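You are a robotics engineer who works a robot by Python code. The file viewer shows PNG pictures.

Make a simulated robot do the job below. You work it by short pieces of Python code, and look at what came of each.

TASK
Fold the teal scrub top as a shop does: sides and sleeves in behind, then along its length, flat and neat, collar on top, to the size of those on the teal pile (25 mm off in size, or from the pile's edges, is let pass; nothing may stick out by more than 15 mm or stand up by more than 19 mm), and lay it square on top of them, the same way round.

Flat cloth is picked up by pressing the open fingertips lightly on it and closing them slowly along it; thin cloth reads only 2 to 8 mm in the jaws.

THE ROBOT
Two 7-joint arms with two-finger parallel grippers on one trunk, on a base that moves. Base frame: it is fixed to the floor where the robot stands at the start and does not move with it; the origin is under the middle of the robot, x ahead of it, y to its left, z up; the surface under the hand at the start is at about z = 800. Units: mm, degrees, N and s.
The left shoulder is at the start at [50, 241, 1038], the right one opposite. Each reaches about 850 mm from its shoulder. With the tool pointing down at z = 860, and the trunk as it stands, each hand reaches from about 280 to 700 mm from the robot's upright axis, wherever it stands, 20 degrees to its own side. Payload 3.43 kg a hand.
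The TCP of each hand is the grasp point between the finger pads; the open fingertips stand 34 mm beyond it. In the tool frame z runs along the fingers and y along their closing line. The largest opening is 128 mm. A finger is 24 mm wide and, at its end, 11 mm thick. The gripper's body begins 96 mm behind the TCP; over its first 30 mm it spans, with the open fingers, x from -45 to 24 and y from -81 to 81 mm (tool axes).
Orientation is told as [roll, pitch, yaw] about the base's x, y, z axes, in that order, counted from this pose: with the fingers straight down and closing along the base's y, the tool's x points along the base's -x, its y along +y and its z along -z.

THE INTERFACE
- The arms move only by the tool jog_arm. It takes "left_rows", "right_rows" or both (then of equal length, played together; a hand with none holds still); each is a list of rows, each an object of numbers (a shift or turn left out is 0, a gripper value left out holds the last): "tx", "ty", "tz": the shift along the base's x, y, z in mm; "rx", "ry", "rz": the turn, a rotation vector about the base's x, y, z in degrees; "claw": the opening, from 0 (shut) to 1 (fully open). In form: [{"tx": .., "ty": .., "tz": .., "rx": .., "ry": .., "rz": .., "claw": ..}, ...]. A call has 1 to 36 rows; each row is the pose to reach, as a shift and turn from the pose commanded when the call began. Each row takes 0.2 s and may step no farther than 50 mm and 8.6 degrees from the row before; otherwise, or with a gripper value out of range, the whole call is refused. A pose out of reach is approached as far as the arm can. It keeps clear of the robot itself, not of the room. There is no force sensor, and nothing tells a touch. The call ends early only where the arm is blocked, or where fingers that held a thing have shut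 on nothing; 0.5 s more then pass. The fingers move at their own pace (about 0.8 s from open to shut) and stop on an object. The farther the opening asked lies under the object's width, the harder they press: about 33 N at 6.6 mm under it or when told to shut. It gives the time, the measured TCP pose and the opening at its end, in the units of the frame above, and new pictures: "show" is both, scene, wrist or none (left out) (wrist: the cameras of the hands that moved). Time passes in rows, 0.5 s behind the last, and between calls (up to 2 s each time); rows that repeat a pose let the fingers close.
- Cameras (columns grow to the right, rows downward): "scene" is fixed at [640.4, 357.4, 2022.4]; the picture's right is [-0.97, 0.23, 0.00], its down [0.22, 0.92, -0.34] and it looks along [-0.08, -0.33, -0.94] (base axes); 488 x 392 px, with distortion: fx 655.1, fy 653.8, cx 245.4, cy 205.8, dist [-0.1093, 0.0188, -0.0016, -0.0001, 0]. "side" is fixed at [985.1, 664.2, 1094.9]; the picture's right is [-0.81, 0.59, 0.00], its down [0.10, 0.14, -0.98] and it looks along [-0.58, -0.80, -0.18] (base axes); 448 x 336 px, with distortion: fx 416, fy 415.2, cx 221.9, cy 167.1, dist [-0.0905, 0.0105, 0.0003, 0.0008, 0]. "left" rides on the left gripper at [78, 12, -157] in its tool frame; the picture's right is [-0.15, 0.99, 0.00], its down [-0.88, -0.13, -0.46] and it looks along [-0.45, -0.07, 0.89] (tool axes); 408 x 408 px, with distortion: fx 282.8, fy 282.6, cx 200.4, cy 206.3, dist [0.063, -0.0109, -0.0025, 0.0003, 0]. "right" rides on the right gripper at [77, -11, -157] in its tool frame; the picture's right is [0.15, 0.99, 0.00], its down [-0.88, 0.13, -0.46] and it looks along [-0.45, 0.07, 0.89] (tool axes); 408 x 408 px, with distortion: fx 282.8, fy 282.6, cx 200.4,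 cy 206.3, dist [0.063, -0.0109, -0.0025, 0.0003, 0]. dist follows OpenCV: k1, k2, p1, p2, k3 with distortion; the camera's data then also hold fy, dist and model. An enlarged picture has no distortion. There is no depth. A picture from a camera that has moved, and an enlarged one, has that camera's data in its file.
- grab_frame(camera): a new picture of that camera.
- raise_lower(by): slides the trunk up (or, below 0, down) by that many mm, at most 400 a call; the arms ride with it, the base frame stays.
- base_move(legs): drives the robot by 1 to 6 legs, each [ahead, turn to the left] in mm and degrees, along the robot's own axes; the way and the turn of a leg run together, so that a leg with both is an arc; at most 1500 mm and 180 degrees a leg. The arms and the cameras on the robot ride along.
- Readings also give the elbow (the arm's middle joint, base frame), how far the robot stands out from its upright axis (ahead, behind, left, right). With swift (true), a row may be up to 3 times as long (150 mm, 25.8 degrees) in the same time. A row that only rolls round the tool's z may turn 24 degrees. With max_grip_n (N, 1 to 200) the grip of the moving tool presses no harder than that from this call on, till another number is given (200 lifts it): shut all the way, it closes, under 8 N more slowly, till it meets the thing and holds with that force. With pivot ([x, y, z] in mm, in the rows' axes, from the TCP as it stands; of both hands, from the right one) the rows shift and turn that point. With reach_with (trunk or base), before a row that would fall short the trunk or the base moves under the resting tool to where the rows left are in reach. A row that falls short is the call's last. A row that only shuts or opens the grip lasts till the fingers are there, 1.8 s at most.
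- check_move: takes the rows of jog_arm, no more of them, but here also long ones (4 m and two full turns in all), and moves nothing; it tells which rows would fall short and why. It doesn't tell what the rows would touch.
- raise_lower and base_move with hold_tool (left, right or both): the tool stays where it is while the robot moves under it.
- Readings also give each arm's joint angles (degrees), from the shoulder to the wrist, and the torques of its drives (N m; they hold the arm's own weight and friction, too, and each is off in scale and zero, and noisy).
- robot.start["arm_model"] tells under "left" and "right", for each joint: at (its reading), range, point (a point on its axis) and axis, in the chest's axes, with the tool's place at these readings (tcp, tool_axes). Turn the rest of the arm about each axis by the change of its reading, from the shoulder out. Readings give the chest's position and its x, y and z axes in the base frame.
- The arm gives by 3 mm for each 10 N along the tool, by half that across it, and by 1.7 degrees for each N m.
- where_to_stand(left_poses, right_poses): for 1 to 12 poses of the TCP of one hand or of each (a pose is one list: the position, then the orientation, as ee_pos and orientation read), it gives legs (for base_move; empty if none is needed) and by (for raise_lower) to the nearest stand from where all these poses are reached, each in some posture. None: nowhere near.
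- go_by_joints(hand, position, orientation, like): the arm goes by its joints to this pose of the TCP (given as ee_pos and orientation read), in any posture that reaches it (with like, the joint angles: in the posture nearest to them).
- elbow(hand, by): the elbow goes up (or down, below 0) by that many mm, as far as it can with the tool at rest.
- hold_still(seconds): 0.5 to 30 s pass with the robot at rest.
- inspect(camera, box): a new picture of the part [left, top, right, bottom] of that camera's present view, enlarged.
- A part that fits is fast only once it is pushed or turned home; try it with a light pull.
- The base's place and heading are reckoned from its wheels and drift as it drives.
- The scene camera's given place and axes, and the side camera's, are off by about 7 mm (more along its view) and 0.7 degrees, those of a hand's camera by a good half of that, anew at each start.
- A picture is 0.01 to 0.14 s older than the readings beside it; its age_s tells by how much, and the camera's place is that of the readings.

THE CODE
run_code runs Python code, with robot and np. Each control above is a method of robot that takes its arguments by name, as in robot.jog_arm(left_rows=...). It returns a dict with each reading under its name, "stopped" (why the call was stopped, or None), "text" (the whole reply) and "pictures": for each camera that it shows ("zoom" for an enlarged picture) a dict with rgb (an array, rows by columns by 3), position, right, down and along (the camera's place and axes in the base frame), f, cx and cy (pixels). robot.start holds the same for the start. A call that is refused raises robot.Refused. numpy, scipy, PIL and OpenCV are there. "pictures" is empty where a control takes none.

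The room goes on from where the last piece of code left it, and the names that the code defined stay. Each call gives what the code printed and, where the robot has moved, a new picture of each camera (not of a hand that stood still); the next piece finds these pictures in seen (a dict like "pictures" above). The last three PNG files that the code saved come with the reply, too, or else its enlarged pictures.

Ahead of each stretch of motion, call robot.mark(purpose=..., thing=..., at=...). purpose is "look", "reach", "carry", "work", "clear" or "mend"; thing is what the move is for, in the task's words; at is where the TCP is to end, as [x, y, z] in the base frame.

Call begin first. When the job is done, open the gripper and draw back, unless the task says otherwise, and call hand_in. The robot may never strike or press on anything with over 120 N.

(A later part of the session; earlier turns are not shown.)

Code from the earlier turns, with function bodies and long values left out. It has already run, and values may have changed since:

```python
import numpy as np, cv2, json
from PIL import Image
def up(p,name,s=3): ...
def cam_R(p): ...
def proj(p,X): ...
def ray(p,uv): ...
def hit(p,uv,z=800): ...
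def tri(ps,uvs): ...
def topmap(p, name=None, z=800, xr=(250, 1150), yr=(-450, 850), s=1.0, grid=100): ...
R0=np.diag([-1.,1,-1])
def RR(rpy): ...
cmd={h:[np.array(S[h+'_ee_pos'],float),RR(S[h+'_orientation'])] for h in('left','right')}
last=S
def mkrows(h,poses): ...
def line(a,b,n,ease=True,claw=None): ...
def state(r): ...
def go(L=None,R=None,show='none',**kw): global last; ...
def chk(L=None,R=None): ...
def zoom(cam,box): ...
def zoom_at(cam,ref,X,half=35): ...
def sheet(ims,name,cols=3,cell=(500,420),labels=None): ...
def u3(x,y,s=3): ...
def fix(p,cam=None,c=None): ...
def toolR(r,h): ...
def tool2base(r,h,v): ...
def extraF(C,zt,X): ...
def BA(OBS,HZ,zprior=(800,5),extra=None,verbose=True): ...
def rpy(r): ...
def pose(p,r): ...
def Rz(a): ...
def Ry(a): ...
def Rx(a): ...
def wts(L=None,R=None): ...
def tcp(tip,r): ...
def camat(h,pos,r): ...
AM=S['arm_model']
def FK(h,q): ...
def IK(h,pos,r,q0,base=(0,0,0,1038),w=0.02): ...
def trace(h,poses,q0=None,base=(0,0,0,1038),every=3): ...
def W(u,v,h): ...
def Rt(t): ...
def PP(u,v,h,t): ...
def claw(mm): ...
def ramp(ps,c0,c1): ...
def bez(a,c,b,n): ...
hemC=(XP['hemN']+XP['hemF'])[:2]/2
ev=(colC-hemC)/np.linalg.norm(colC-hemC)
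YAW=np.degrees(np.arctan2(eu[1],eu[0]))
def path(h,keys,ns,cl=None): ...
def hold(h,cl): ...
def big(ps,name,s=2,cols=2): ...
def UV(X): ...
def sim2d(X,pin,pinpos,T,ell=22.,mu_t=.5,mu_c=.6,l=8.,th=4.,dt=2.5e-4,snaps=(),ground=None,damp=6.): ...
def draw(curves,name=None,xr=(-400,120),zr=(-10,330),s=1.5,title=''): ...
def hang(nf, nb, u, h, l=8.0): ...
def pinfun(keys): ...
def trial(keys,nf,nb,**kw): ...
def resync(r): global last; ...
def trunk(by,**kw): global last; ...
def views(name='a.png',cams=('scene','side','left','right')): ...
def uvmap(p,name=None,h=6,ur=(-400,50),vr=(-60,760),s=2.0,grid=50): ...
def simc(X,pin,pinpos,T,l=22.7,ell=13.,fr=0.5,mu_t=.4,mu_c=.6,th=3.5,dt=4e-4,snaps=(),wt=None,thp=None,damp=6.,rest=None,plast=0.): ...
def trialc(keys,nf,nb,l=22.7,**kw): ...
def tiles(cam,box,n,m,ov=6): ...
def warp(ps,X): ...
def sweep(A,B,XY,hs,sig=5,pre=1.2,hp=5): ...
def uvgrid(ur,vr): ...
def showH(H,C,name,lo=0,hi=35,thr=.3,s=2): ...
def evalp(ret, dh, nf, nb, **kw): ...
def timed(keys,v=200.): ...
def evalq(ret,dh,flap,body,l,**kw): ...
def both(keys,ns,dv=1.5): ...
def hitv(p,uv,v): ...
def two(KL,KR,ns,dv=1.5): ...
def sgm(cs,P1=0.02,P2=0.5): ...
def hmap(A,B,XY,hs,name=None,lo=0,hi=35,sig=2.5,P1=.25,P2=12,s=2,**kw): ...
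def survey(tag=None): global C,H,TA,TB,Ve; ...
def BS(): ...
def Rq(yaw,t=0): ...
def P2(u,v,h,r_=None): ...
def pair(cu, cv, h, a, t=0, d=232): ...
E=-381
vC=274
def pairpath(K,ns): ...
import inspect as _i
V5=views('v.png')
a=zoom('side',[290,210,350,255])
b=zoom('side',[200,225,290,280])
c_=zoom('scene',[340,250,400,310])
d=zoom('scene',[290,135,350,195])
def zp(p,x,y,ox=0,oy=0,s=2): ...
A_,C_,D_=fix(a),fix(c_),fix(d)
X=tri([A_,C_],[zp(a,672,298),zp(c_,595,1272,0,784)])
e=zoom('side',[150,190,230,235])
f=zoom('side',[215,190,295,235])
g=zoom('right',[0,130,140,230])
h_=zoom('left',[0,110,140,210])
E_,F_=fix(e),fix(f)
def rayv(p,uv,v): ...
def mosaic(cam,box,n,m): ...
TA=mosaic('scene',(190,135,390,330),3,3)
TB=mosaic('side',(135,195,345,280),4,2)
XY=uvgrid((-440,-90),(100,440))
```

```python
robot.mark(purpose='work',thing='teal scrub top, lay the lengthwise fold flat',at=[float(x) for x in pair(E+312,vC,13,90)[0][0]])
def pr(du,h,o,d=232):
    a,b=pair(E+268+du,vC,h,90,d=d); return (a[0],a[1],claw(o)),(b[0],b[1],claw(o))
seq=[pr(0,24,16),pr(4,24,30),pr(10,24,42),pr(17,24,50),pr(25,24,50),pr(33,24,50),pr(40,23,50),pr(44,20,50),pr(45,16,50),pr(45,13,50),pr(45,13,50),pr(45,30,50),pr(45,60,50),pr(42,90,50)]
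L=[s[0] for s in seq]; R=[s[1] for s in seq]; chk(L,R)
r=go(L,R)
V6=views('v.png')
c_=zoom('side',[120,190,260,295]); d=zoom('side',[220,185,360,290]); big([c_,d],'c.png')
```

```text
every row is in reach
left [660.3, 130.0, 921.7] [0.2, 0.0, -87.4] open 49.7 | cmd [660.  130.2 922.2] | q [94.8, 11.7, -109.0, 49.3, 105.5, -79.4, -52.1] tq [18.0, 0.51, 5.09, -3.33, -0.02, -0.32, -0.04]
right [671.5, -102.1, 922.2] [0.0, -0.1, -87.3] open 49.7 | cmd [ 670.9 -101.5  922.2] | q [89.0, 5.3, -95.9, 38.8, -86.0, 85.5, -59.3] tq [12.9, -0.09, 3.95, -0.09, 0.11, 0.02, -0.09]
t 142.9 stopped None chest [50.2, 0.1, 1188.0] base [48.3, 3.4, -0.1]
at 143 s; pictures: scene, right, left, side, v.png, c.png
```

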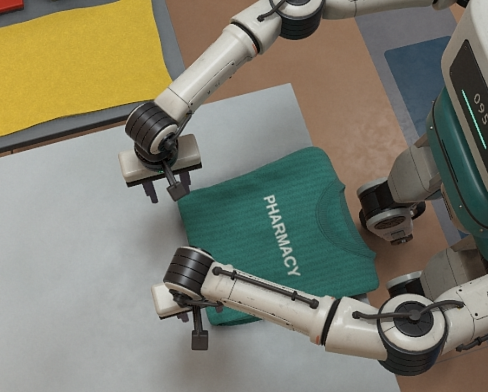

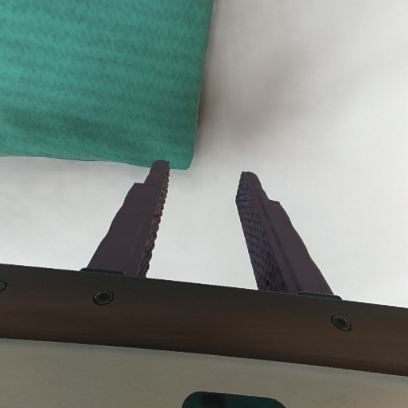

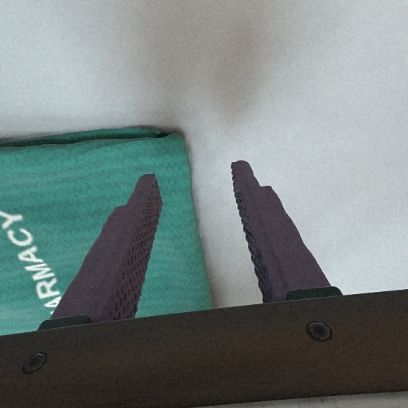

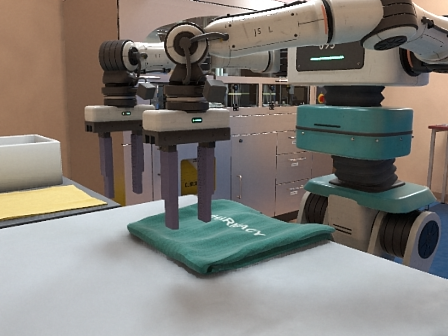

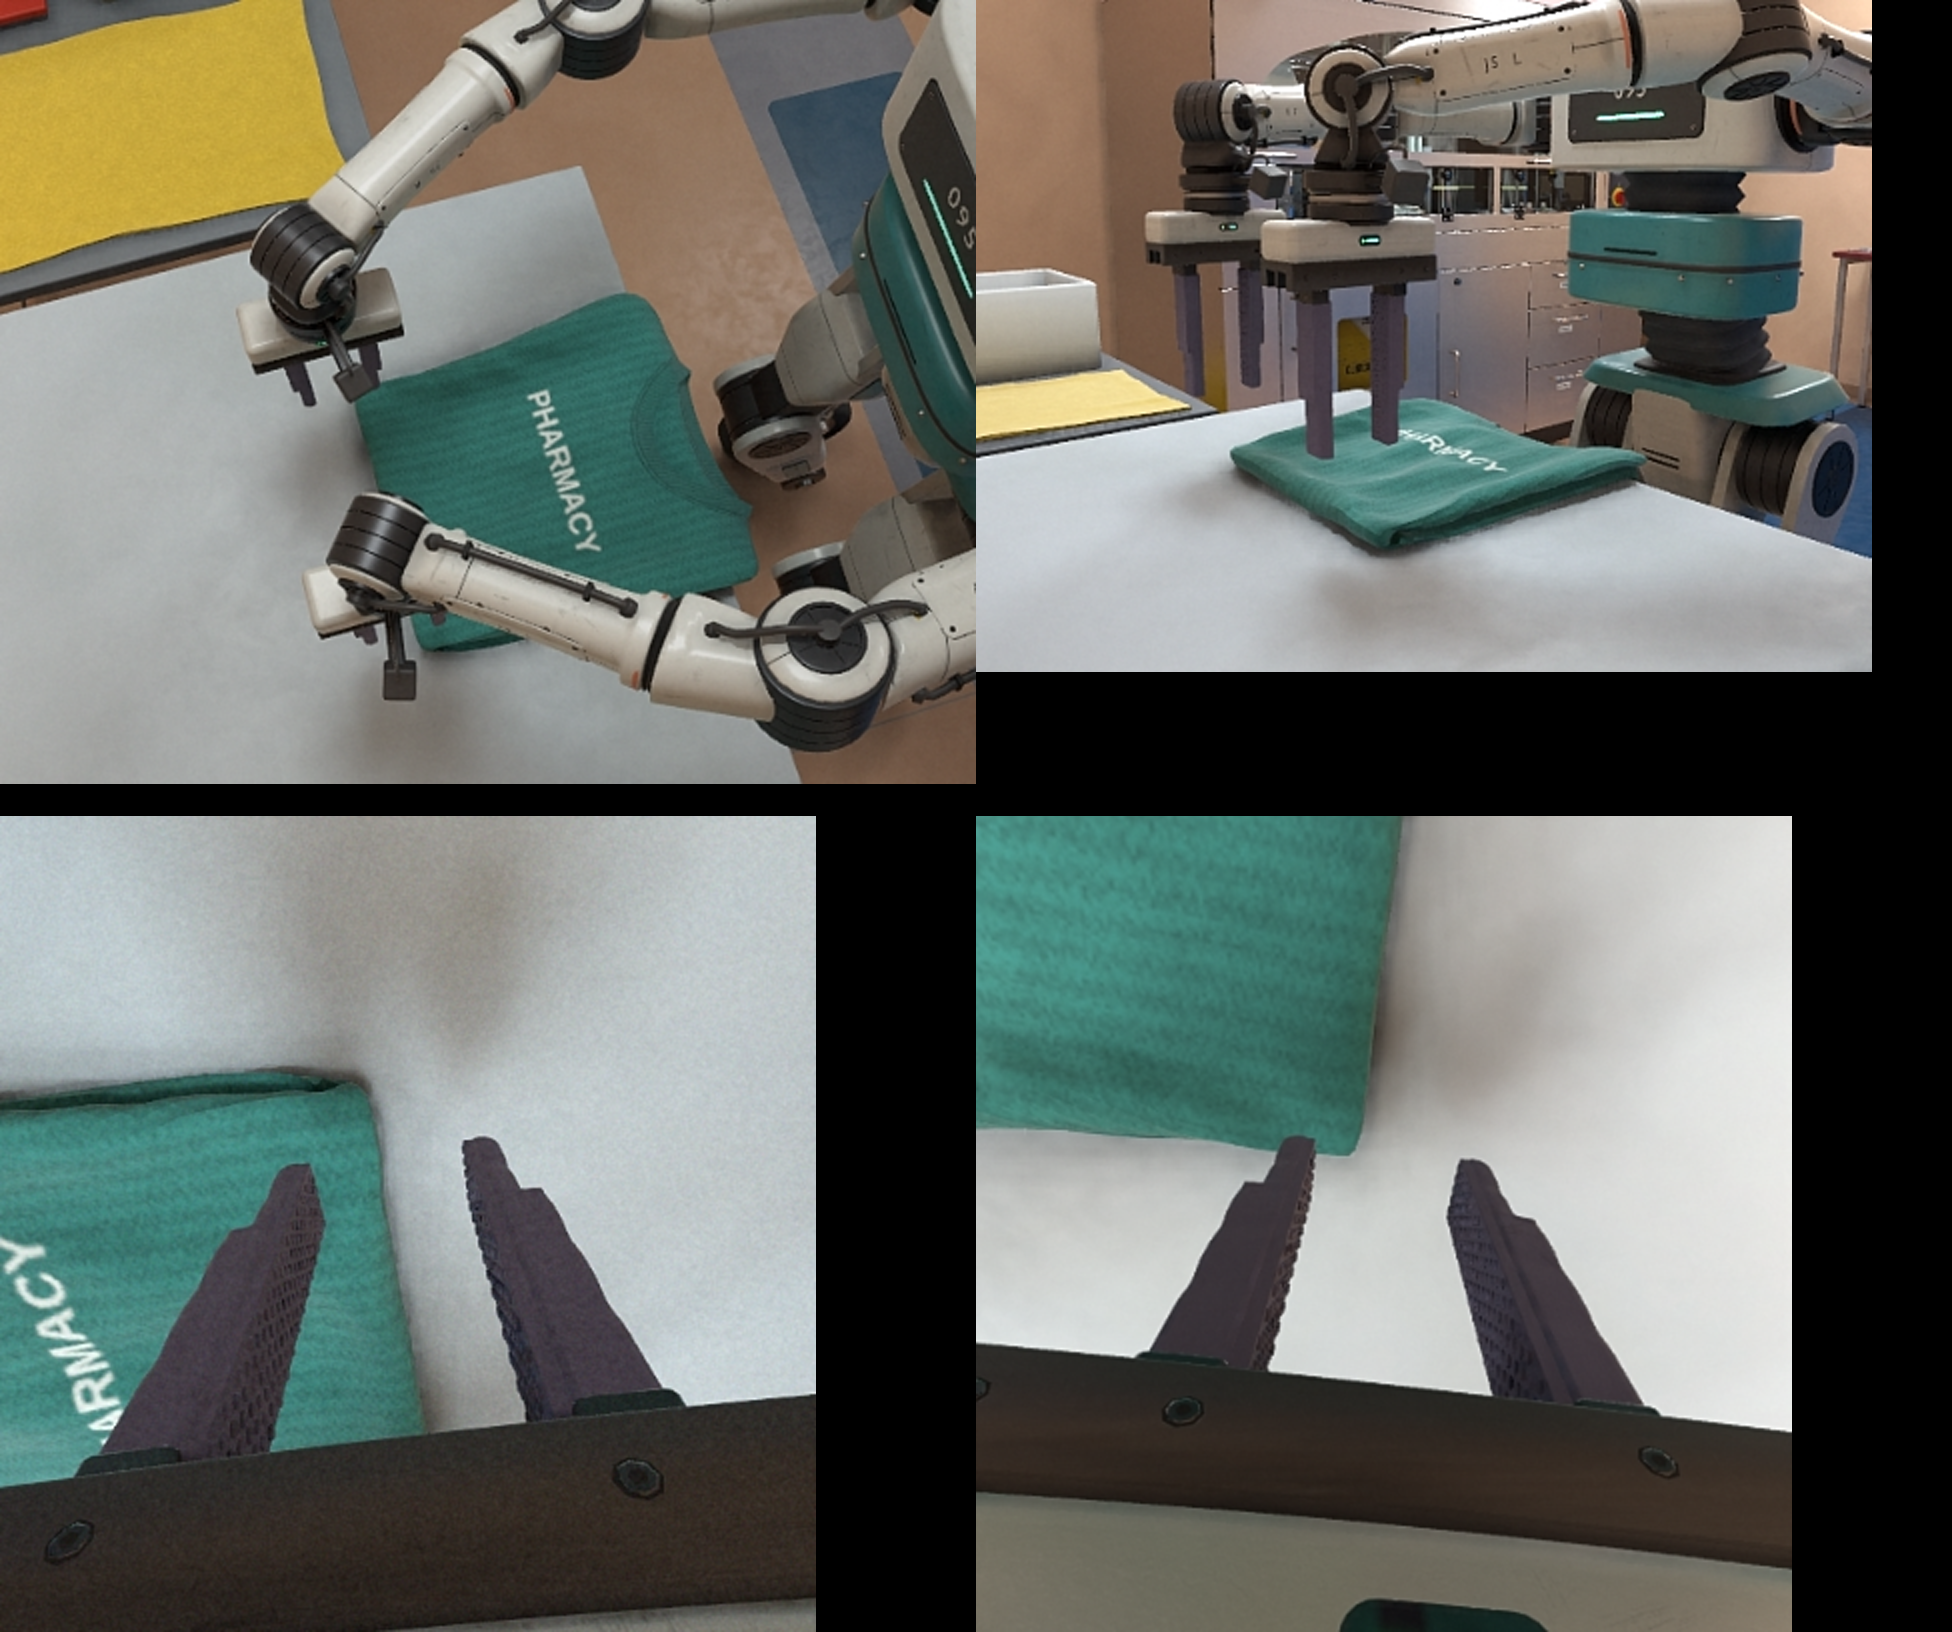

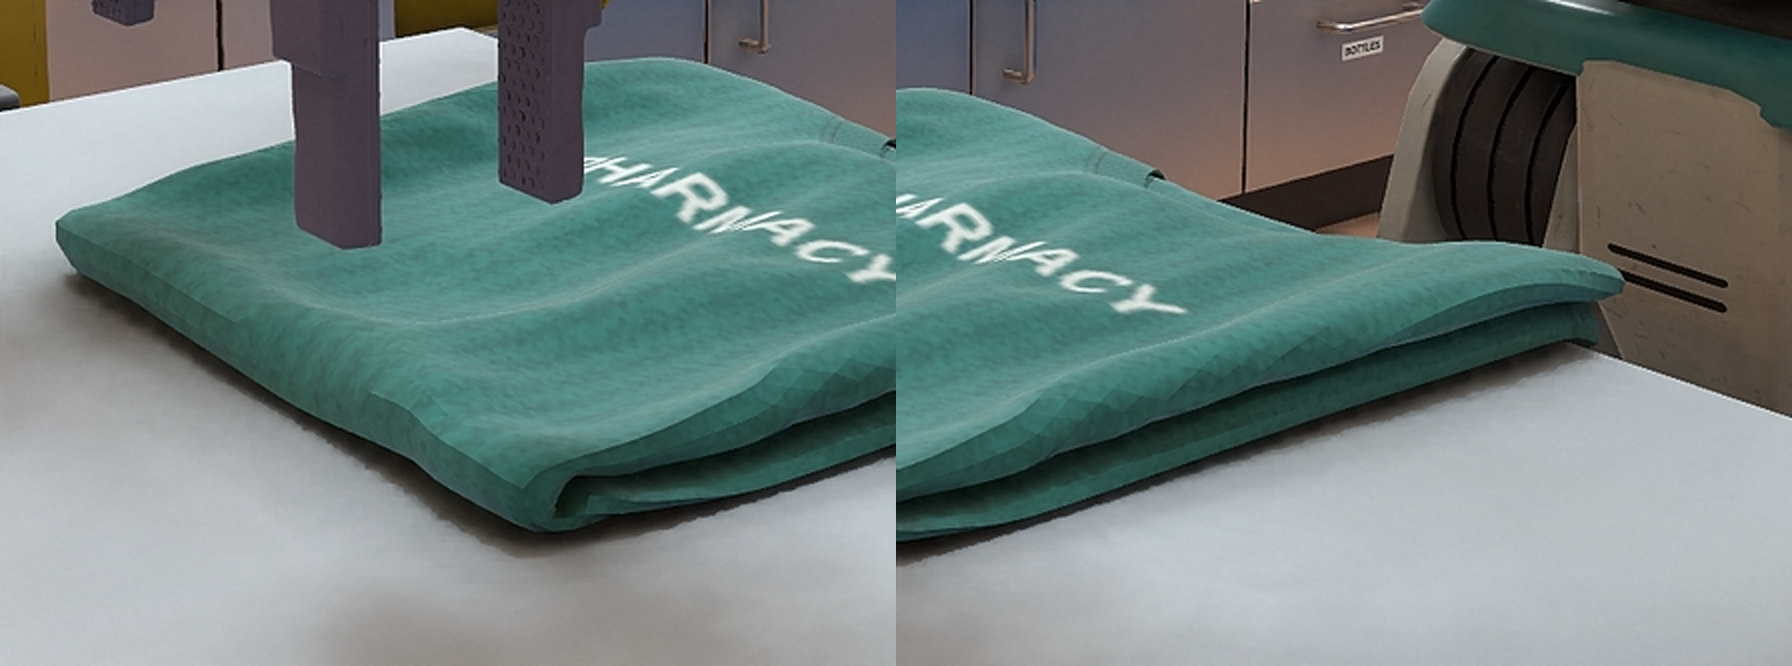

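```python
TA=tiles('scene',(165,125,400,340),3,3)
m1=uvmap([V6['scene']]+TA,'b.png',h=20,ur=(-470,-40),vr=(80,460),s=2.5)
for h in('left','right'):
    print(h,AM[h]['range']); p,R_,P_,A_=FK(h,np.array(last[h+'_joint angles'])); print(p.round(),P_.round(), np.linalg.norm(P_[5]-p),np.linalg.norm(P_[3]-P_[1]),np.linalg.norm(P_[5]-P_[3]))
def RH(yaw=0,t=90,roll=0): return Rz(YAW+yaw)*Ry(-t)*Rz(-90+roll)
for roll in(0,180):
    T=RH(0,90,roll).as_matrix()@R0; print(roll,T.round(2))
```

```text
left [[-66.0, 170.0], [-23.0, 147.0], [-147.0, 147.0], [2.0, 144.0], [-164.0, 164.0], [-115.0, 115.0], [-172.0, 172.0]]
[ 610.  129. -266.] [[ 50. 177.   0.]
 [ 50. 241.   0.]
 [141. 260.   8.]
 [357. 285.  19.]
 [446. 246.   7.]
 [609. 130. -30.]
 [610. 130. -85.]] 236.00037636636551 310.63195220346034 300.6730936268305
right [[-66.0, 170.0], [-23.0, 147.0], [-147.0, 147.0], [2.0, 144.0], [-164.0, 164.0], [-115.0, 115.0], [-172.0, 172.0]]
[ 621. -102. -266.] [[  50. -177.    0.]
 [  50. -241.    0.]
 [ 143. -250.   -2.]
 [ 360. -250.   -7.]
 [ 451. -214.  -14.]
 [ 621. -102.  -30.]
 [ 621. -102.  -85.]] 236.00307866491178 310.62585519033655 300.71372371852243
0 [[-0.05  0.    1.  ]
 [ 1.    0.    0.05]
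 [-0.    1.   -0.  ]]
180 [[ 0.05 -0.    1.  ]
 [-1.    0.    0.05]
 [-0.   -1.   -0.  ]]
at 143 s; pictures: b.png
```

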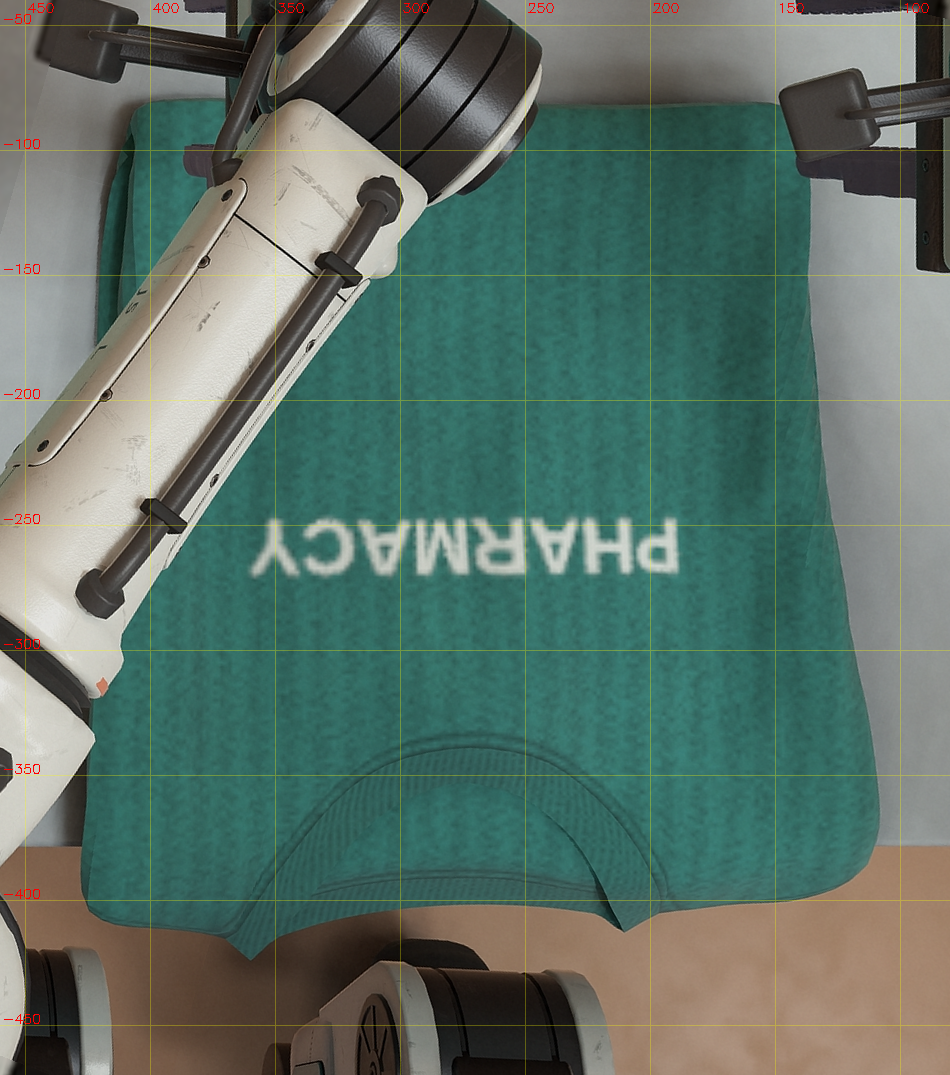

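```python
def HP(u,v,h,yaw=0,t=90,roll=0): r_=RH(yaw,t,roll); return (tcp(W(u,v,h),r_),r_)
def rel(p,base):
    b=BS(); Rr_=Rz(b[2]-base[2]); o=np.array([base[0],base[1],base[3]]); o2=np.array([b[0],b[1],b[3]])
    return (Rr_.apply(p[0]-o)+o2,Rr_*p[1])+tuple(p[2:])
def unrel(p,base):
    b=BS(); Rr_=Rz(base[2]-b[2]); o=np.array([base[0],base[1],base[3]]); o2=np.array([b[0],b[1],b[3]])
    return (Rr_.apply(p[0]-o2)+o,Rr_*p[1])
def seqof(p0,keys,ns):
    out=[];a=p0
    for k,n in zip(keys,ns): out+=line(a,k,n,ease=False); a=k
    return out
for base in[(-230,-20,8,1188),(-230,-20,8,1060),(-300,-20,8,1000)]:
  print('=====',base)
  for h,keys in[('left',[HP(-470,394,30,0),HP(-405,180,40,-30),HP(-385,400,20,-25),HP(-385,394,10,0)]),('right',[HP(-470,150,30,10),HP(-385,150,20,25),HP(-405,375,40,30),HP(-385,155,10,0)])]:
    p0=unrel(cmd[h],base); trace(h,seqof(p0,keys,[16,8,8,8]),base=base,every=4)
```

```text
-163, 94, 57] elb [ 142. -145. 1149.]
r 35 [311. -20. 823.] err 79.3 q [84, -8, -146, 94, -163, 96, 58] elb [ 145. -157. 1140.]
r 36 [314. -45. 819.] err 77.3 q [83, -6, -146, 93, -163, 98, 58] elb [ 147. -169. 1132.]
r 37 [317. -70. 816.] err 75.1 q [81, -3, -146, 93, -163, 100, 59] elb [ 149. -181. 1124.]
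r 38 [320. -96. 812.] err 72.8 q [80, -1, -146, 92, -163, 102, 60] elb [ 149. -193. 1116.]
r 39 [ 323. -121.  808.] err 70.2 q [78, 1, -146, 91, -163, 103, 61] elb [ 150. -205. 1109.]
===== (-230, -20, 8, 1060)
l 0 [348. 189. 796.] err 0.0 q [97, 17, -110, 63, 101, -73, -44] elb [  73.  339. 1092.]
l 4 [316. 169. 805.] err 0.0 q [103, 27, -116, 99, 70, -60, -9] elb [  44.  389. 1117.]
l 8 [284. 149. 813.] err 0.0 q [99, 29, -119, 119, 30, -72, 20] elb [  42.  398. 1093.]
l 12 [251. 129. 822.] err 0.0 q [90, 22, -128, 126, -2, -95, 34] elb [  61.  369. 1046.]
l 16 [237.  90. 829.] err 0.0 q [84, 12, -136, 120, -21, -108, 37] elb [  78.  320. 1012.]
l 20 [276.  -7. 834.] err 0.0 q [87, 5, -133, 109, -22, -89, 39] elb [  90.  283. 1030.]
l 24 [307. -52. 836.] err 0.0 q [89, 3, -134, 101, -27, -74, 45] elb [  93.  272. 1043.]
l 28 [311.  57. 826.] err 0.0 q [92, 17, -142, 107, -37, -74, 52] elb [  73.  345. 1056.]
l 32 [314. 136. 817.] err 0.0 q [92, 27, -145, 108, -42, -73, 54] elb [  48.  393. 1054.]
l 36 [313. 126. 812.] err 0.0 q [87, 21, -138, 108, -28, -86, 44] elb [  63.  362. 1027.]
l 39 [312. 118. 808.] err 0.0 q [82, 15, -132, 105, -20, -95, 40] elb [  72.  334. 1005.]
r 0 [389. -41. 796.] err 0.0 q [90, 14, -97, 58, -90, 80, -49] elb [ 163. -266. 1059.]
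r 4 [349. -66. 805.] err 0.0 q [92, 34, -101, 100, -117, 68, -19] elb [ 141. -368. 1065.]
r 8 [309. -91. 813.] err 0.0 q [85, 45, -105, 125, -156, 73, 3] elb [ 112. -421. 1036.]
r 10 [ 289. -104.  818.] err 13.3 q [116, 22, -146, 131, -163, 74, 48] elb [ 135. -318. 1172.]
r 11 [ 279. -110.  820.] err 25.9 q [114, 18, -146, 133, -163, 83, 52] elb [ 142. -296. 1165.]
r 12 [ 269. -117.  822.] err 37.1 q [111, 14, -146, 134, -163, 93, 56] elb [ 149. -274. 1153.]
r 13 [ 259. -123.  824.] err 47.1 q [107, 10, -146, 134, -163, 103, 59] elb [ 154. -253. 1136.]
r 14 [ 249. -129.  826.] err 56.6 q [104, 7, -146, 134, -163, 112, 62] elb [ 158. -237. 1117.]
r 15 [ 239. -136.  828.] err 67.4 q [103, 7, -146, 135, -163, 114, 63] elb [ 158. -234. 1116.]
r 16 [ 250. -136.  827.] err 73.0 q [103, 6, -146, 133, -163, 114, 63] elb [ 158. -232. 1114.]
r 17 [ 261. -137.  826.] err 79.6 q [103, 6, -146, 132, -163, 114, 63] elb [ 158. -232. 1114.]
r 18 [ 272. -137.  824.] err 86.5 q [105, 7, -146, 131, -163, 110, 61] elb [ 157. -237. 1121.]
r 19 [ 283. -138.  823.] err 93.3 q [106, 8, -146, 129, -163, 107, 60] elb [ 156. -242. 1128.]
r 20 [ 294. -138.  822.] err 100.0 q [107, 9, -146, 128, -163, 103, 59] elb [ 155. -247. 1135.]
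r 21 [ 305. -139.  821.] err 106.6 q [108, 10, -146, 127, -163, 99, 57] elb [ 153. -254. 1141.]
r 22 [ 316. -139.  819.] err 113.0 q [110, 11, -146, 126, -163, 95, 55] elb [ 151. -261. 1147.]
r 23 [ 327. -140.  818.] err 119.3 q [111, 13, -146, 124, -163, 90, 53] elb [ 149. -270. 1154.]
r 24 [ 324. -112.  821.] err 110.3 q [111, 8, -146, 123, -163, 91, 55] elb [ 149. -245. 1153.]
r 25 [320. -85. 823.] err 101.4 q [110, 4, -146, 122, -163, 92, 57] elb [ 148. -222. 1152.]
r 26 [317. -57. 826.] err 92.6 q [110, 0, -146, 121, -163, 92, 59] elb [ 145. -201. 1152.]
r 27 [313. -29. 828.] err 83.9 q [110, -3, -146, 119, -163, 92, 60] elb [ 141. -181. 1152.]
r 28 [309.  -2. 831.] err 75.5 q [111, -7, -146, 117, -163, 91, 62] elb [ 136. -163. 1152.]
r 29 [306.  26. 833.] err 67.3 q [111, -10, -146, 115, -163, 90, 63] elb [ 130. -145. 1152.]
r 30 [302.  54. 836.] err 59.5 q [111, -14, -146, 112, -163, 89, 63] elb [ 123. -128. 1151.]
r 31 [298.  81. 838.] err 52.0 q [111, -17, -146, 109, -163, 87, 64] elb [ 116. -113. 1150.]
r 32 [302.  56. 834.] err 50.6 q [109, -14, -146, 111, -163, 90, 63] elb [ 125. -127. 1143.]
r 33 [305.  31. 831.] err 49.5 q [107, -11, -146, 112, -163, 94, 63] elb [ 133. -141. 1135.]
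r 34 [308.   5. 827.] err 48.6 q [106, -8, -146, 113, -163, 96, 62] elb [ 141. -155. 1127.]
r 35 [311. -20. 823.] err 47.9 q [104, -5, -146, 114, -163, 99, 62] elb [ 147. -170. 1118.]
r 36 [314. -45. 819.] err 47.3 q [102, -3, -146, 114, -163, 102, 61] elb [ 152. -185. 1110.]
r 37 [317. -70. 816.] err 46.8 q [101, 0, -146, 114, -163, 104, 61] elb [ 156. -200. 1102.]
r 38 [320. -96. 812.] err 46.3 q [99, 3, -146, 114, -163, 106, 61] elb [ 160. -215. 1094.]
r 39 [ 323. -121.  808.] err 45.7 q [98, 6, -146, 114, -163, 107, 61] elb [ 162. -230. 1086.]
===== (-300, -20, 8, 1000)
l 0 [282. 189. 740.] err 0.0 q [97, 16, -110, 61, 101, -74, -45] elb [   5.  336. 1032.]
l 4 [268. 169. 764.] err 0.0 q [105, 25, -115, 94, 74, -60, -14] elb [ -23.  380. 1065.]
l 8 [253. 149. 787.] err 0.0 q [103, 28, -117, 112, 38, -66, 14] elb [ -27.  391. 1056.]
l 12 [238. 129. 811.] err 0.0 q [97, 24, -122, 120, 6, -84, 29] elb [ -13.  375. 1026.]
l 16 [237.  90. 829.] err 0.0 q [93, 16, -128, 116, -13, -94, 34] elb [   5.  339. 1003.]
l 20 [276.  -7. 834.] err 0.0 q [94, 9, -126, 104, -16, -75, 37] elb [  17.  300. 1011.]
l 24 [307. -52. 836.] err 0.0 q [94, 6, -126, 93, -23, -59, 43] elb [  21.  286. 1011.]
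l 28 [311.  57. 826.] err 0.0 q [96, 21, -131, 100, -33, -57, 50] elb [  -5.  362. 1017.]
l 32 [314. 136. 817.] err 0.0 q [96, 29, -134, 101, -38, -57, 52] elb [ -29.  403. 1017.]
l 36 [313. 126. 812.] err 0.0 q [93, 22, -131, 102, -22, -72, 42] elb [  -8.  369. 1003.]
l 39 [312. 118. 808.] err 0.0 q [90, 16, -127, 99, -13, -82, 37] elb [  5. 338. 987.]
r 0 [323. -41. 740.] err 0.0 q [90, 14, -96, 56, -90, 81, -50] elb [  94. -262. 1000.]
r 4 [301. -66. 764.] err 0.0 q [93, 32, -100, 95, -113, 68, -24] elb [  73. -362. 1013.]
r 8 [279. -91. 787.] err 0.0 q [90, 44, -102, 119, -148, 68, -3] elb [  45. -419.  995.]
r 10 [ 267. -104.  799.] err 2.5 q [116, 34, -139, 126, -163, 64, 33] elb [  47. -378. 1104.]
r 11 [ 262. -110.  805.] err 16.5 q [122, 25, -146, 128, -163, 69, 44] elb [  49. -337. 1137.]
r 12 [ 256. -117.  811.] err 29.3 q [121, 22, -146, 129, -163, 76, 47] elb [  53. -321. 1137.]
r 13 [ 251. -123.  816.] err 40.9 q [120, 19, -146, 130, -163, 85, 51] elb [  59. -303. 1133.]
r 14 [ 245. -129.  822.] err 51.5 q [118, 15, -146, 131, -163, 93, 55] elb [  65. -284. 1126.]
r 15 [ 239. -136.  828.] err 61.2 q [115, 12, -146, 131, -163, 102, 58] elb [  71. -267. 1116.]
r 16 [ 250. -136.  827.] err 67.9 q [116, 13, -146, 130, -163, 98, 57] elb [  68. -273. 1121.]
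r 17 [ 261. -137.  826.] err 74.5 q [117, 14, -146, 128, -163, 94, 55] elb [  66. -279. 1125.]
r 18 [ 272. -137.  824.] err 81.0 q [118, 16, -146, 127, -163, 90, 53] elb [  64. -286. 1129.]
r 19 [ 283. -138.  823.] err 87.1 q [119, 17, -146, 125, -163, 85, 51] elb [  61. -294. 1133.]
r 20 [ 294. -138.  822.] err 93.0 q [121, 19, -146, 123, -163, 80, 49] elb [  57. -304. 1136.]
r 21 [ 305. -139.  821.] err 98.5 q [122, 21, -146, 121, -163, 74, 45] elb [  52. -318. 1140.]
r 22 [ 316. -139.  819.] err 103.4 q [124, 25, -146, 120, -163, 64, 40] elb [  44. -339. 1144.]
r 24 [ 324. -112.  821.] err 0.0 q [11, 26, -17, 111, -163, 22, -77] elb [-128. -373.  728.]
r 28 [309.  -2. 831.] err 0.0 q [11, -1, -15, 109, -163, 31, -103] elb [-142. -229.  699.]
r 32 [302.  56. 834.] err 3.9 q [8, -22, -9, 105, -163, 31, -125] elb [-176. -123.  720.]
r 33 [305.  31. 831.] err 6.4 q [6, -22, -7, 106, -163, 29, -126] elb [-183. -125.  719.]
r 34 [308.   5. 827.] err 8.7 q [5, -22, -5, 108, -163, 28, -127] elb [-189. -126.  717.]
r 35 [311. -20. 823.] err 10.9 q [4, -22, -3, 109, -163, 26, -127] elb [-193. -128.  716.]
r 36 [314. -45. 819.] err 13.0 q [3, -22, -1, 109, -163, 25, -127] elb [-197. -129.  715.]
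r 37 [317. -70. 816.] err 15.0 q [3, -22, 2, 110, -163, 23, -128] elb [-199. -130.  715.]
r 38 [320. -96. 812.] err 17.0 q [3, -22, 4, 110, -163, 21, -128] elb [-200. -131.  714.]
r 39 [ 323. -121.  808.] err 19.0 q [3, -22, 7, 110, -163, 20, -128] elb [-200. -132.  714.]
at 143 s; pictures: none, as the robot has not moved
```

```python
def tr(h,keys,ns,q,base,p0=None,quiet=False):
    out=[]
    a=p0 if p0 is not None else keys[0]
    for k,n in zip(keys,ns):
        em=0
        for p in line(a,k,n,ease=False):
            q,e,el=IK(h,p[0],p[1],q,base); em=max(em,e)
        a=k
        if not quiet: print(' ',h[0],np.round(k[0]),'err %.1f'%em,q.round().astype(int).tolist(),'elb',el.round())
    return q
for base in[(-260,-20,8,1188),(-320,-25,8,1188),(-300,-25,8,1080)]:
  print('=====',base)
  keys=[HP(-470,394,30,0),HP(-405,180,40,-30),HP(-385,400,20,-25),HP(-385,394,10,0)]
  tr('left',keys,[16,8,8,8],np.array(last['left_joint angles']),base,p0=unrel(cmd['left'],base))
  keys=[HP(-470,150,30,10,90,180),HP(-385,150,20,25,90,180),HP(-405,375,40,30,90,180),HP(-385,155,10,0,90,180)]
  for q0 in([70,20,-100,100,20,-80,-40],[30,25,-50,100,20,-50,-40]):
    tr('right',keys,[2,8,8,8],np.array(q0,float),base)
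```

```text
===== (-260, -20, 8, 1188)
  l [227. 114. 828.] err 0.0 [64, 12, -136, 93, -30, -100, 44] elb [  16.  312. 1042.]
  l [306. -80. 838.] err 0.0 [69, -6, -137, 69, -38, -66, 55] elb [  41.  219. 1064.]
  l [314. 138. 818.] err 0.0 [73, 17, -146, 77, -52, -71, 70] elb [  24.  345. 1085.]
  l [312. 118. 808.] err 0.0 [64, 8, -133, 74, -28, -84, 49] elb [  21.  291. 1039.]
  r [ 239. -136.  828.] err 0.0 [52, 40, -122, 103, -55, -88, 39] elb [  38. -410. 1028.]
  r [ 327. -140.  818.] err 0.0 [62, 41, -126, 86, -66, -66, 61] elb [  57. -413. 1063.]
  r [298.  81. 838.] err 0.0 [60, 15, -118, 81, -50, -65, 41] elb [  87. -280. 1026.]
  r [ 323. -121.  808.] err 0.0 [52, 29, -114, 85, -43, -85, 40] elb [  56. -353. 1009.]
  r [ 239. -136.  828.] err 0.0 [11, 43, -68, 103, -76, -59, 25] elb [ -95. -440.  954.]
  r [ 327. -140.  818.] err 0.0 [26, 46, -72, 86, -90, -39, 54] elb [ -42. -443.  984.]
  r [298.  81. 838.] err 0.0 [29, 18, -72, 81, -75, -38, 24] elb [ -16. -308.  928.]
  r [ 323. -121.  808.] err 0.0 [18, 28, -63, 85, -71, -59, 22] elb [ -63. -366.  923.]
===== (-320, -25, 8, 1188)
  l [227. 114. 828.] err 0.0 [65, 12, -132, 84, -30, -89, 45] elb [ -40.  306. 1047.]
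  l [306. -80. 838.] err 0.0 [67, -9, -136, 52, -43, -55, 63] elb [ -24.  199. 1054.]
  l [314. 138. 818.] err 0.0 [71, 14, -143, 61, -55, -61, 78] elb [ -33.  321. 1073.]
  l [312. 118. 808.] err 0.0 [63, 4, -131, 59, -28, -73, 52] elb [ -37.  267. 1036.]
  r [ 239. -136.  828.] err 0.0 [55, 38, -118, 95, -52, -79, 42] elb [ -11. -405. 1035.]
  r [ 327. -140.  818.] err 0.0 [62, 36, -123, 73, -67, -58, 68] elb [   9. -395. 1058.]
  r [298.  81. 838.] err 0.0 [61, 12, -116, 68, -52, -56, 49] elb [  30. -267. 1030.]
  r [ 323. -121.  808.] err 0.0 [54, 25, -111, 73, -41, -75, 43] elb [   6. -337. 1012.]
  r [ 239. -136.  828.] err 0.1 [11, 36, -55, 95, -77, -47, 24] elb [-154. -416.  935.]
  r [ 327. -140.  818.] err 0.0 [30, 38, -66, 73, -100, -32, 64] elb [ -80. -415.  971.]
  r [298.  81. 838.] err 0.0 [31, 12, -63, 68, -86, -28, 32] elb [ -67. -279.  929.]
  r [ 323. -121.  808.] err 0.0 [20, 20, -50, 73, -78, -46, 24] elb [-114. -329.  912.]
===== (-300, -25, 8, 1080)
  l [227. 114. 828.] err 0.0 [81, 17, -131, 108, -22, -97, 38] elb [  -2.  336. 1018.]
  l [306. -80. 838.] err 0.0 [84, 0, -130, 81, -30, -60, 48] elb [  22.  246. 1032.]
  l [314. 138. 818.] err 0.0 [87, 25, -140, 89, -49, -60, 64] elb [ -18.  379. 1052.]
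  l [312. 118. 808.] err 0.0 [79, 13, -130, 88, -20, -81, 42] elb [   3.  317. 1010.]
  r [ 239. -136.  828.] err 0.0 [57, 50, -107, 119, -48, -77, 24] elb [ -11. -457.  960.]
  r [ 327. -140.  818.] err 0.0 [65, 53, -108, 99, -61, -48, 47] elb [  -5. -464.  989.]
  r [298.  81. 838.] err 0.0 [66, 23, -104, 93, -40, -56, 26] elb [  60. -320.  955.]
  r [ 323. -121.  808.] err 0.0 [59, 37, -102, 99, -37, -79, 25] elb [  25. -394.  941.]
  r [ 239. -136.  828.] err 0.0 [2, 37, -40, 119, -57, -43, -5] elb [-169. -429.  826.]
  r [ 327. -140.  818.] err 0.0 [13, 39, -34, 99, -58, -12, 7] elb [-120. -431.  842.]
  r [298.  81. 838.] err 0.0 [30, 17, -56, 93, -46, -30, -12] elb [ -49. -307.  824.]
  r [ 323. -121.  808.] err 0.0 [16, 25, -44, 99, -58, -49, -4] elb [-107. -361.  809.]
at 143 s; pictures: none, as the robot has not moved
```

```python
AZ=10.7; pu=np.array([np.cos(np.radians(AZ)),np.sin(np.radians(AZ))]); pv=np.array([-pu[1],pu[0]])
pileF=np.array([751,673.])   # middle of the pile's far (fold) edge
def QP(s,w,z,t=90,roll=0,yaw=0):
    r_=Rz(AZ+yaw)*Ry(-t)*Rz(-90+roll); return (tcp(np.r_[pileF+s*pu+w*pv,z],r_),r_)
for base in[(150,150,22,1188),(150,150,25,1228),(150,150,35,1228)]:
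  print('=====',base)
  for h,w,roll,q0 in[('left',118,0,[63,4,-131,59,-28,-73,52]),('right',-118,180,[54,25,-111,73,-41,-75,43])]:
    yw=8 if h=='left' else 15
    keys=[QP(-200,w,1200,80,roll,yw),QP(0,w,1180,80,roll,yw),QP(-150,w,1010,70,roll,yw),QP(-298,w,850,62,roll,yw),QP(-340,w,852,62,roll,yw)]
    tr(h,keys,[3,8,8,8,3],np.array(q0,float),base)
```

```text
===== (150, 150, 22, 1188)
  l [ 501.  741. 1206.] err 0.1 [97, 94, -85, 122, 45, -32, -39] elb [ -14.  679. 1189.]
  l [ 697.  778. 1186.] err 0.0 [93, 58, -88, 82, 37, -26, -36] elb [ 178.  694. 1199.]
  l [ 551.  751. 1022.] err 0.0 [73, 82, -88, 110, 13, -26, -12] elb [  49.  697. 1170.]
  l [408. 724. 866.] err 0.0 [56, 93, -103, 117, -43, -28, 37] elb [  -9.  681. 1181.]
  l [367. 716. 868.] err 0.0 [55, 99, -106, 121, -54, -29, 45] elb [ -34.  669. 1199.]
  r [ 546.  505. 1206.] err 0.0 [87, -20, -78, 88, 4, -105, -11] elb [ 506.  165. 1179.]
  r [ 743.  543. 1186.] err 0.0 [87, -15, -77, 57, 5, -69, -15] elb [ 524.  145. 1178.]
  r [ 597.  515. 1022.] err 0.0 [70, -15, -88, 80, 0, -91, -4] elb [ 508.  140. 1090.]
  r [453. 489. 866.] err 0.0 [51, -22, -103, 78, -6, -99, 9] elb [ 434.  152. 1009.]
  r [412. 481. 868.] err 1.2 [28, -22, -90, 80, -34, -97, -8] elb [356. 121. 941.]
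===== (150, 150, 25, 1228)
  l [ 501.  741. 1206.] err 0.1 [99, 90, -95, 121, 30, -28, -27] elb [ -19.  679. 1229.]
  l [ 697.  778. 1186.] err 0.0 [94, 53, -96, 79, 25, -21, -20] elb [ 177.  689. 1239.]
  l [ 551.  751. 1022.] err 0.0 [71, 75, -91, 105, 0, -25, -2] elb [  56.  696. 1195.]
  l [408. 724. 866.] err 0.0 [45, 84, -94, 109, -48, -29, 40] elb [  -2.  683. 1188.]
  l [367. 716. 868.] err 0.0 [42, 89, -96, 114, -57, -32, 47] elb [ -24.  677. 1208.]
  r [ 546.  505. 1206.] err 0.0 [83, -16, -81, 92, 0, -107, -8] elb [ 517.  170. 1194.]
  r [ 743.  543. 1186.] err 0.0 [83, -9, -80, 62, 2, -71, -11] elb [ 541.  143. 1196.]
  r [ 597.  515. 1022.] err 0.0 [67, -11, -90, 80, -3, -91, 0] elb [ 513.  142. 1109.]
  r [453. 489. 866.] err 0.0 [47, -20, -104, 74, -10, -96, 12] elb [ 430.  153. 1031.]
  r [412. 481. 868.] err 0.0 [42, -22, -105, 75, -14, -100, 11] elb [ 405.  153. 1017.]
===== (150, 150, 35, 1228)
  l [ 501.  741. 1206.] err 0.0 [139, 62, -146, 113, -2, -22, 23] elb [  -7.  662. 1334.]
  l [ 697.  778. 1186.] err 0.0 [108, 29, -127, 65, -6, -12, 35] elb [ 193.  643. 1304.]
  l [ 551.  751. 1022.] err 0.0 [102, 52, -131, 96, -17, -24, 33] elb [  84.  684. 1258.]
  l [408. 724. 866.] err 0.0 [81, 66, -130, 104, -44, -30, 43] elb [   4.  681. 1194.]
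  l [367. 716. 868.] err 0.0 [80, 74, -131, 109, -50, -30, 44] elb [ -35.  673. 1198.]
  r [ 546.  505. 1206.] err 0.0 [75, -8, -75, 100, -10, -114, -16] elb [ 537.  200. 1155.]
  r [ 743.  543. 1186.] err 0.0 [76, 4, -71, 77, -5, -80, -16] elb [ 580.  152. 1160.]
  r [ 597.  515. 1022.] err 0.0 [59, -1, -81, 90, -12, -97, -6] elb [ 535.  154. 1071.]
  r [453. 489. 866.] err 0.0 [41, -11, -94, 81, -19, -101, 8] elb [ 444.  158. 1000.]
  r [412. 481. 868.] err 0.0 [38, -15, -97, 81, -21, -106, 9] elb [421. 164. 995.]
at 143 s; pictures: none, as the robot has not moved
```

```python
D=fix(V6['side']); print('far table foot',hit(D,(435,204),0).round(), 'blue floor',hit(D,(445,270),0).round(), 'cabinet foot',hit(D,(290,219),0).round())
base=(-290,-20,8,1188)
q0=np.array(last['right_joint angles'])
for tgt in [HP(-470,130,80,15,85,180)]:
    q1,e,el=IK('right',tgt[0],tgt[1],np.array([62,30,-112,85,-48,-78,42.]),base); print(q1.round(),e)
    for s in np.linspace(0,1,9):
        q=q0+(q1-q0)*s; p,R_,P_,A_=FK('right',q); Rb=Rz(base[2]).as_matrix(); o=np.array([base[0],base[1],base[3]])
        print(round(s,2),'tip',(Rb@(p+34*R_[:,2])+o).round(),'wrist',(Rb@P_[5]+o).round(),'cam',(Rb@(p+R_@np.array([90,-11,-157]))+o).round())
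p0=unrel(cmd['left'],base); print(p0[0])
Lk=[HP(-440,420,110,-5,40),HP(-480,394,60,-10,88)]
Ls=seqof(p0,Lk,[7,8]); chk([rel(p,base) for p in line(p0,p0,1)[:0]+Ls] if False else None,None) if False else None
trace('left',Ls,base=base)
```

```text
far table foot [-3012. -1247.     0.] blue floor [-1533.  -429.     0.] cabinet foot [-1512. -1775.     0.]
[  64.   53. -122.  114.  -51.  -72.   37.] 0.006312583107059005
0.0 tip [340. -35. 888.] wrist [ 339.  -35. 1158.] cam [ 312.   52. 1079.]
0.12 tip [358.   6. 851.] wrist [ 326.  -55. 1112.] cam [ 322.   50. 1054.]
0.25 tip [360.  42. 829.] wrist [ 304.  -78. 1064.] cam [ 323.   38. 1037.]
0.38 tip [351.  66. 823.] wrist [ 273. -103. 1019.] cam [ 316.    9. 1024.]
0.5 tip [338.  71. 830.] wrist [ 234. -130.  977.] cam [ 303.  -36. 1009.]
0.62 tip [326.  53. 845.] wrist [ 187. -157.  943.] cam [280. -96. 988.]
0.75 tip [314.   9. 860.] wrist [ 134. -184.  918.] cam [ 244. -163.  961.]
0.88 tip [300. -60. 871.] wrist [  76. -208.  904.] cam [ 191. -231.  931.]
1.0 tip [ 274. -148.  878.] wrist [  17. -230.  902.] cam [ 121. -291.  906.]
[295.80978297 193.60424478 922.15686194]
l 0 [292. 186. 924.] err 0.0 q [97, 16, -110, 62, 101, -73, -46] elb [  15.  336. 1218.]
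l 3 [280. 165. 929.] err 0.0 q [101, 24, -114, 88, 81, -59, -26] elb [  -6.  375. 1238.]
l 6 [268. 144. 934.] err 0.0 q [100, 28, -116, 105, 50, -56, -5] elb [ -16.  394. 1229.]
l 9 [249. 135. 906.] err 0.0 q [87, 32, -118, 114, 10, -64, 15] elb [ -24.  409. 1165.]
l 12 [230. 126. 878.] err 0.0 q [73, 30, -123, 110, -25, -74, 29] elb [ -33.  400. 1099.]
l 14 [218. 119. 859.] err 0.0 q [65, 26, -127, 101, -43, -82, 37] elb [ -38.  381. 1058.]
at 143 s; pictures: none, as the robot has not moved
```

```python
robot.mark(purpose='reach',thing='teal scrub top, shoulders at the table edge',at=[float(x) for x in HP(-470,394,50,-10,88)[0]])
r=robot.base_move(legs=[[-340,8]]); resync(r); state(r); print(r['stands out'])
base=BS()
Lk=[HP(-450,420,110,-5,40),HP(-480,394,55,-12,88)]
L=seqof(cmd['left'],Lk,[7,8])
rr=Rz(YAW+8)*Rz(-90); rk=(tcp(W(-490,160,160),rr),rr)
R=line(cmd['right'],rk,15)
chk(L,R)
q0=trace('right',R,base=base,every=7)
tgt=HP(-480,115,85,18,85,180)
q1,e,el=IK('right',tgt[0],tgt[1],np.array([62,30,-112,85,-48,-78,42.]),base); print(q1.round(),e)
for s in np.linspace(0,1,9):
    q=q0+(q1-q0)*s; p,R_,P_,A_=FK('right',q); Rb=Rz(base[2]).as_matrix(); o=np.array([base[0],base[1],base[3]])
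    print(round(s,2),'tip',(Rb@(p+34*R_[:,2])+o).round(),'wrist',(Rb@P_[5]+o).round(),'cam',(Rb@(p+R_@np.array([90,-11,-157]))+o).round())
```

```text
left [298.2, 190.6, 922.4] [0.2, -0.1, -79.2] open 49.7 | cmd [298.2 190.6 922.4] | q [94.7, 11.7, -109.0, 49.0, 105.5, -79.5, -52.3] tq [17.28, -0.46, 4.59, -3.05, -0.11, -0.21, 0.04]
right [341.9, -37.8, 922.4] [0.0, -0.1, -79.0] open 49.7 | cmd [341.9 -37.8 922.4] | q [89.0, 5.3, -95.9, 38.7, -86.0, 85.5, -59.4] tq [12.6, -0.26, 4.16, 0.34, -0.03, -0.18, -0.01]
t 145.4 stopped None chest [-287.6, -25.8, 1188.1] base [-290.6, -25.5, 8.1]
[690.0, 280.0, 360.0, 310.0]
every row is in reach
r 0 [338. -41. 925.] err 0.0 q [89, 7, -96, 42, -86, 86, -58] elb [ 106. -230. 1183.]
r 7 [293. -82. 960.] err 0.0 q [94, 22, -95, 68, -85, 88, -47] elb [ 102. -313. 1206.]
r 14 [ 252. -119.  992.] err 0.0 q [98, 33, -94, 85, -84, 91, -41] elb [  84. -369. 1223.]
[  65.   58. -124.  117.  -56.  -69.   39.] 0.007362120866275625
0.0 tip [ 252. -119.  958.] wrist [ 252. -119. 1228.] cam [ 225.  -33. 1149.]
0.12 tip [249. -63. 913.] wrist [ 244. -134. 1173.] cam [ 234.  -26. 1120.]
0.25 tip [242. -15. 887.] wrist [ 228. -150. 1120.] cam [ 242.  -32. 1097.]
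0.38 tip [238.  20. 878.] wrist [ 206. -167. 1070.] cam [ 247.  -54. 1076.]
0.5 tip [241.  33. 880.] wrist [ 177. -185. 1025.] cam [ 248.  -91. 1051.]
0.62 tip [252.  22. 886.] wrist [ 142. -204.  985.] cam [ 239. -141. 1019.]
0.75 tip [265. -16. 890.] wrist [ 103. -223.  951.] cam [ 216. -199.  983.]
0.88 tip [272. -79. 889.] wrist [  59. -241.  925.] cam [ 176. -259.  945.]
1.0 tip [ 264. -164.  883.] wrist [  13. -259.  907.] cam [ 119. -315.  911.]
at 145 s; pictures: scene, right, left, side
```

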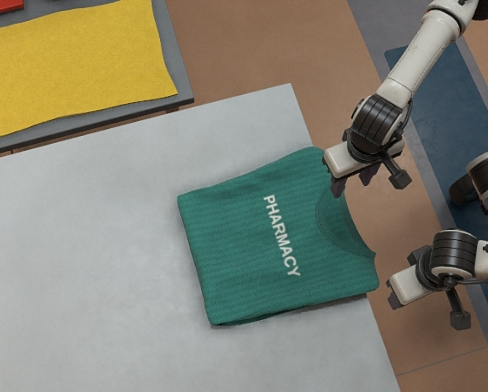

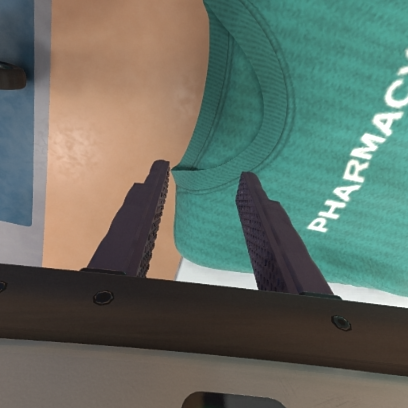

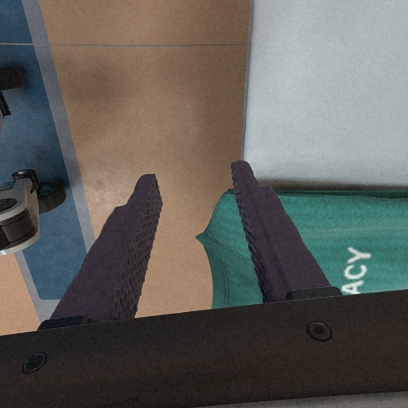

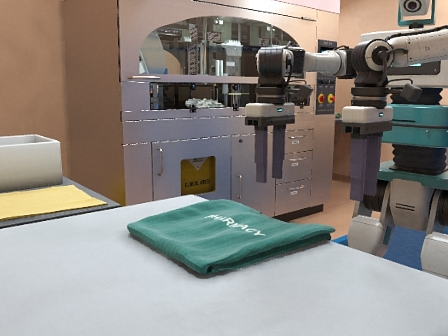

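```python
V7=views('v.png')
TA7=tiles('scene',(165,135,390,335),3,3); TB7=tiles('side',(120,190,345,285),4,2); TR7=tiles('right',(160,0,408,290),2,2); TL7=tiles('left',(180,170,408,320),2,1)
m1=uvmap([V7['scene']]+TA7,None,h=20,ur=(-470,-60),vr=(80,470),s=2); m2=uvmap([V7['right']],None,h=20,ur=(-470,-60),vr=(80,470),s=2)
Image.fromarray(np.hstack([m1,m2])).save('b.png')
Lf,Rr=fix(V7['left']),fix(V7['right'])
print([UV(hit(Lf,p,799)) for p in[(252,5),(249,80),(246,150)]],[UV(hit(Rr,p,799)) for p in[(182,262),(175,278)]])
Lk=[HP(-450,430,110,-5,40),HP(-480,420,55,-14,88)]
L=[p[:2]+(claw(50),) for p in seqof(cmd['left'],Lk,[7,8])]
R=line(cmd['right'],rk,15)
r=go(L,R)
r=robot.go_by_joints(hand='right',position=[float(x) for x in tgt[0]],orientation=[float(x) for x in rpy(tgt[1])],like=[float(x) for x in q1])
last=r; cmd['right']=[np.array(tgt[0]),tgt[1]]; state(r); print(r['left_elbow'],r['right_elbow'])
V8=views('v.png')
```

```text
[array([-385.8,  573.9,    0.8]), array([-383.9,  523.2,    0.8]), array([-382.1,  462.8,    0.8])] [array([-381.7,   94.2,    0.8]), array([-383.8,   67.4,    0.8])]
left [216.1, 147.7, 853.8] [87.9, 0.0, -101.4] open 49.7 | cmd [216.7 147.7 854.3] | q [62.6, 35.2, -123.1, 101.7, -52.6, -71.8, 39.7] tq [11.34, 1.27, 4.89, 1.32, -0.81, -0.83, -0.07]
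right [252.2, -118.7, 992.6] [0.1, 0.0, -79.5] open 49.7 | cmd [ 252.2 -119.1  992.2] | q [97.4, 32.8, -93.7, 84.7, -83.9, 90.8, -40.6] tq [10.44, -1.04, 5.85, 0.03, 0.04, -0.02, -0.15]
t 149.0 stopped None chest [-287.8, -25.9, 1188.2] base [-291.0, -25.5, 8.1]
left [216.4, 147.9, 854.1] [87.9, 0.0, -101.4] open 49.7 | cmd [216.7 147.7 854.3] | q [62.7, 35.3, -123.1, 101.8, -52.4, -71.7, 39.5] tq [10.78, 0.95, 4.66, 1.01, -0.92, -0.93, 0.0]
right [232.3, -174.7, 886.4] [-85.1, 0.1, 110.8] open 49.7 | cmd [ 232.6 -175.6  886.1] | q [60.9, 59.1, -118.5, 116.6, -56.8, -66.7, 37.3] tq [6.0, 3.51, 4.62, 3.09, -1.01, -1.1, -0.14]
t 153.6 stopped None chest [-287.8, -25.8, 1188.1] base [-291.0, -25.5, 8.1]
[-71.0, 417.0, 1058.0] [-21.0, -489.9, 1095.0]
at 154 s; pictures: scene, right, left, side, b.png, v.png
```

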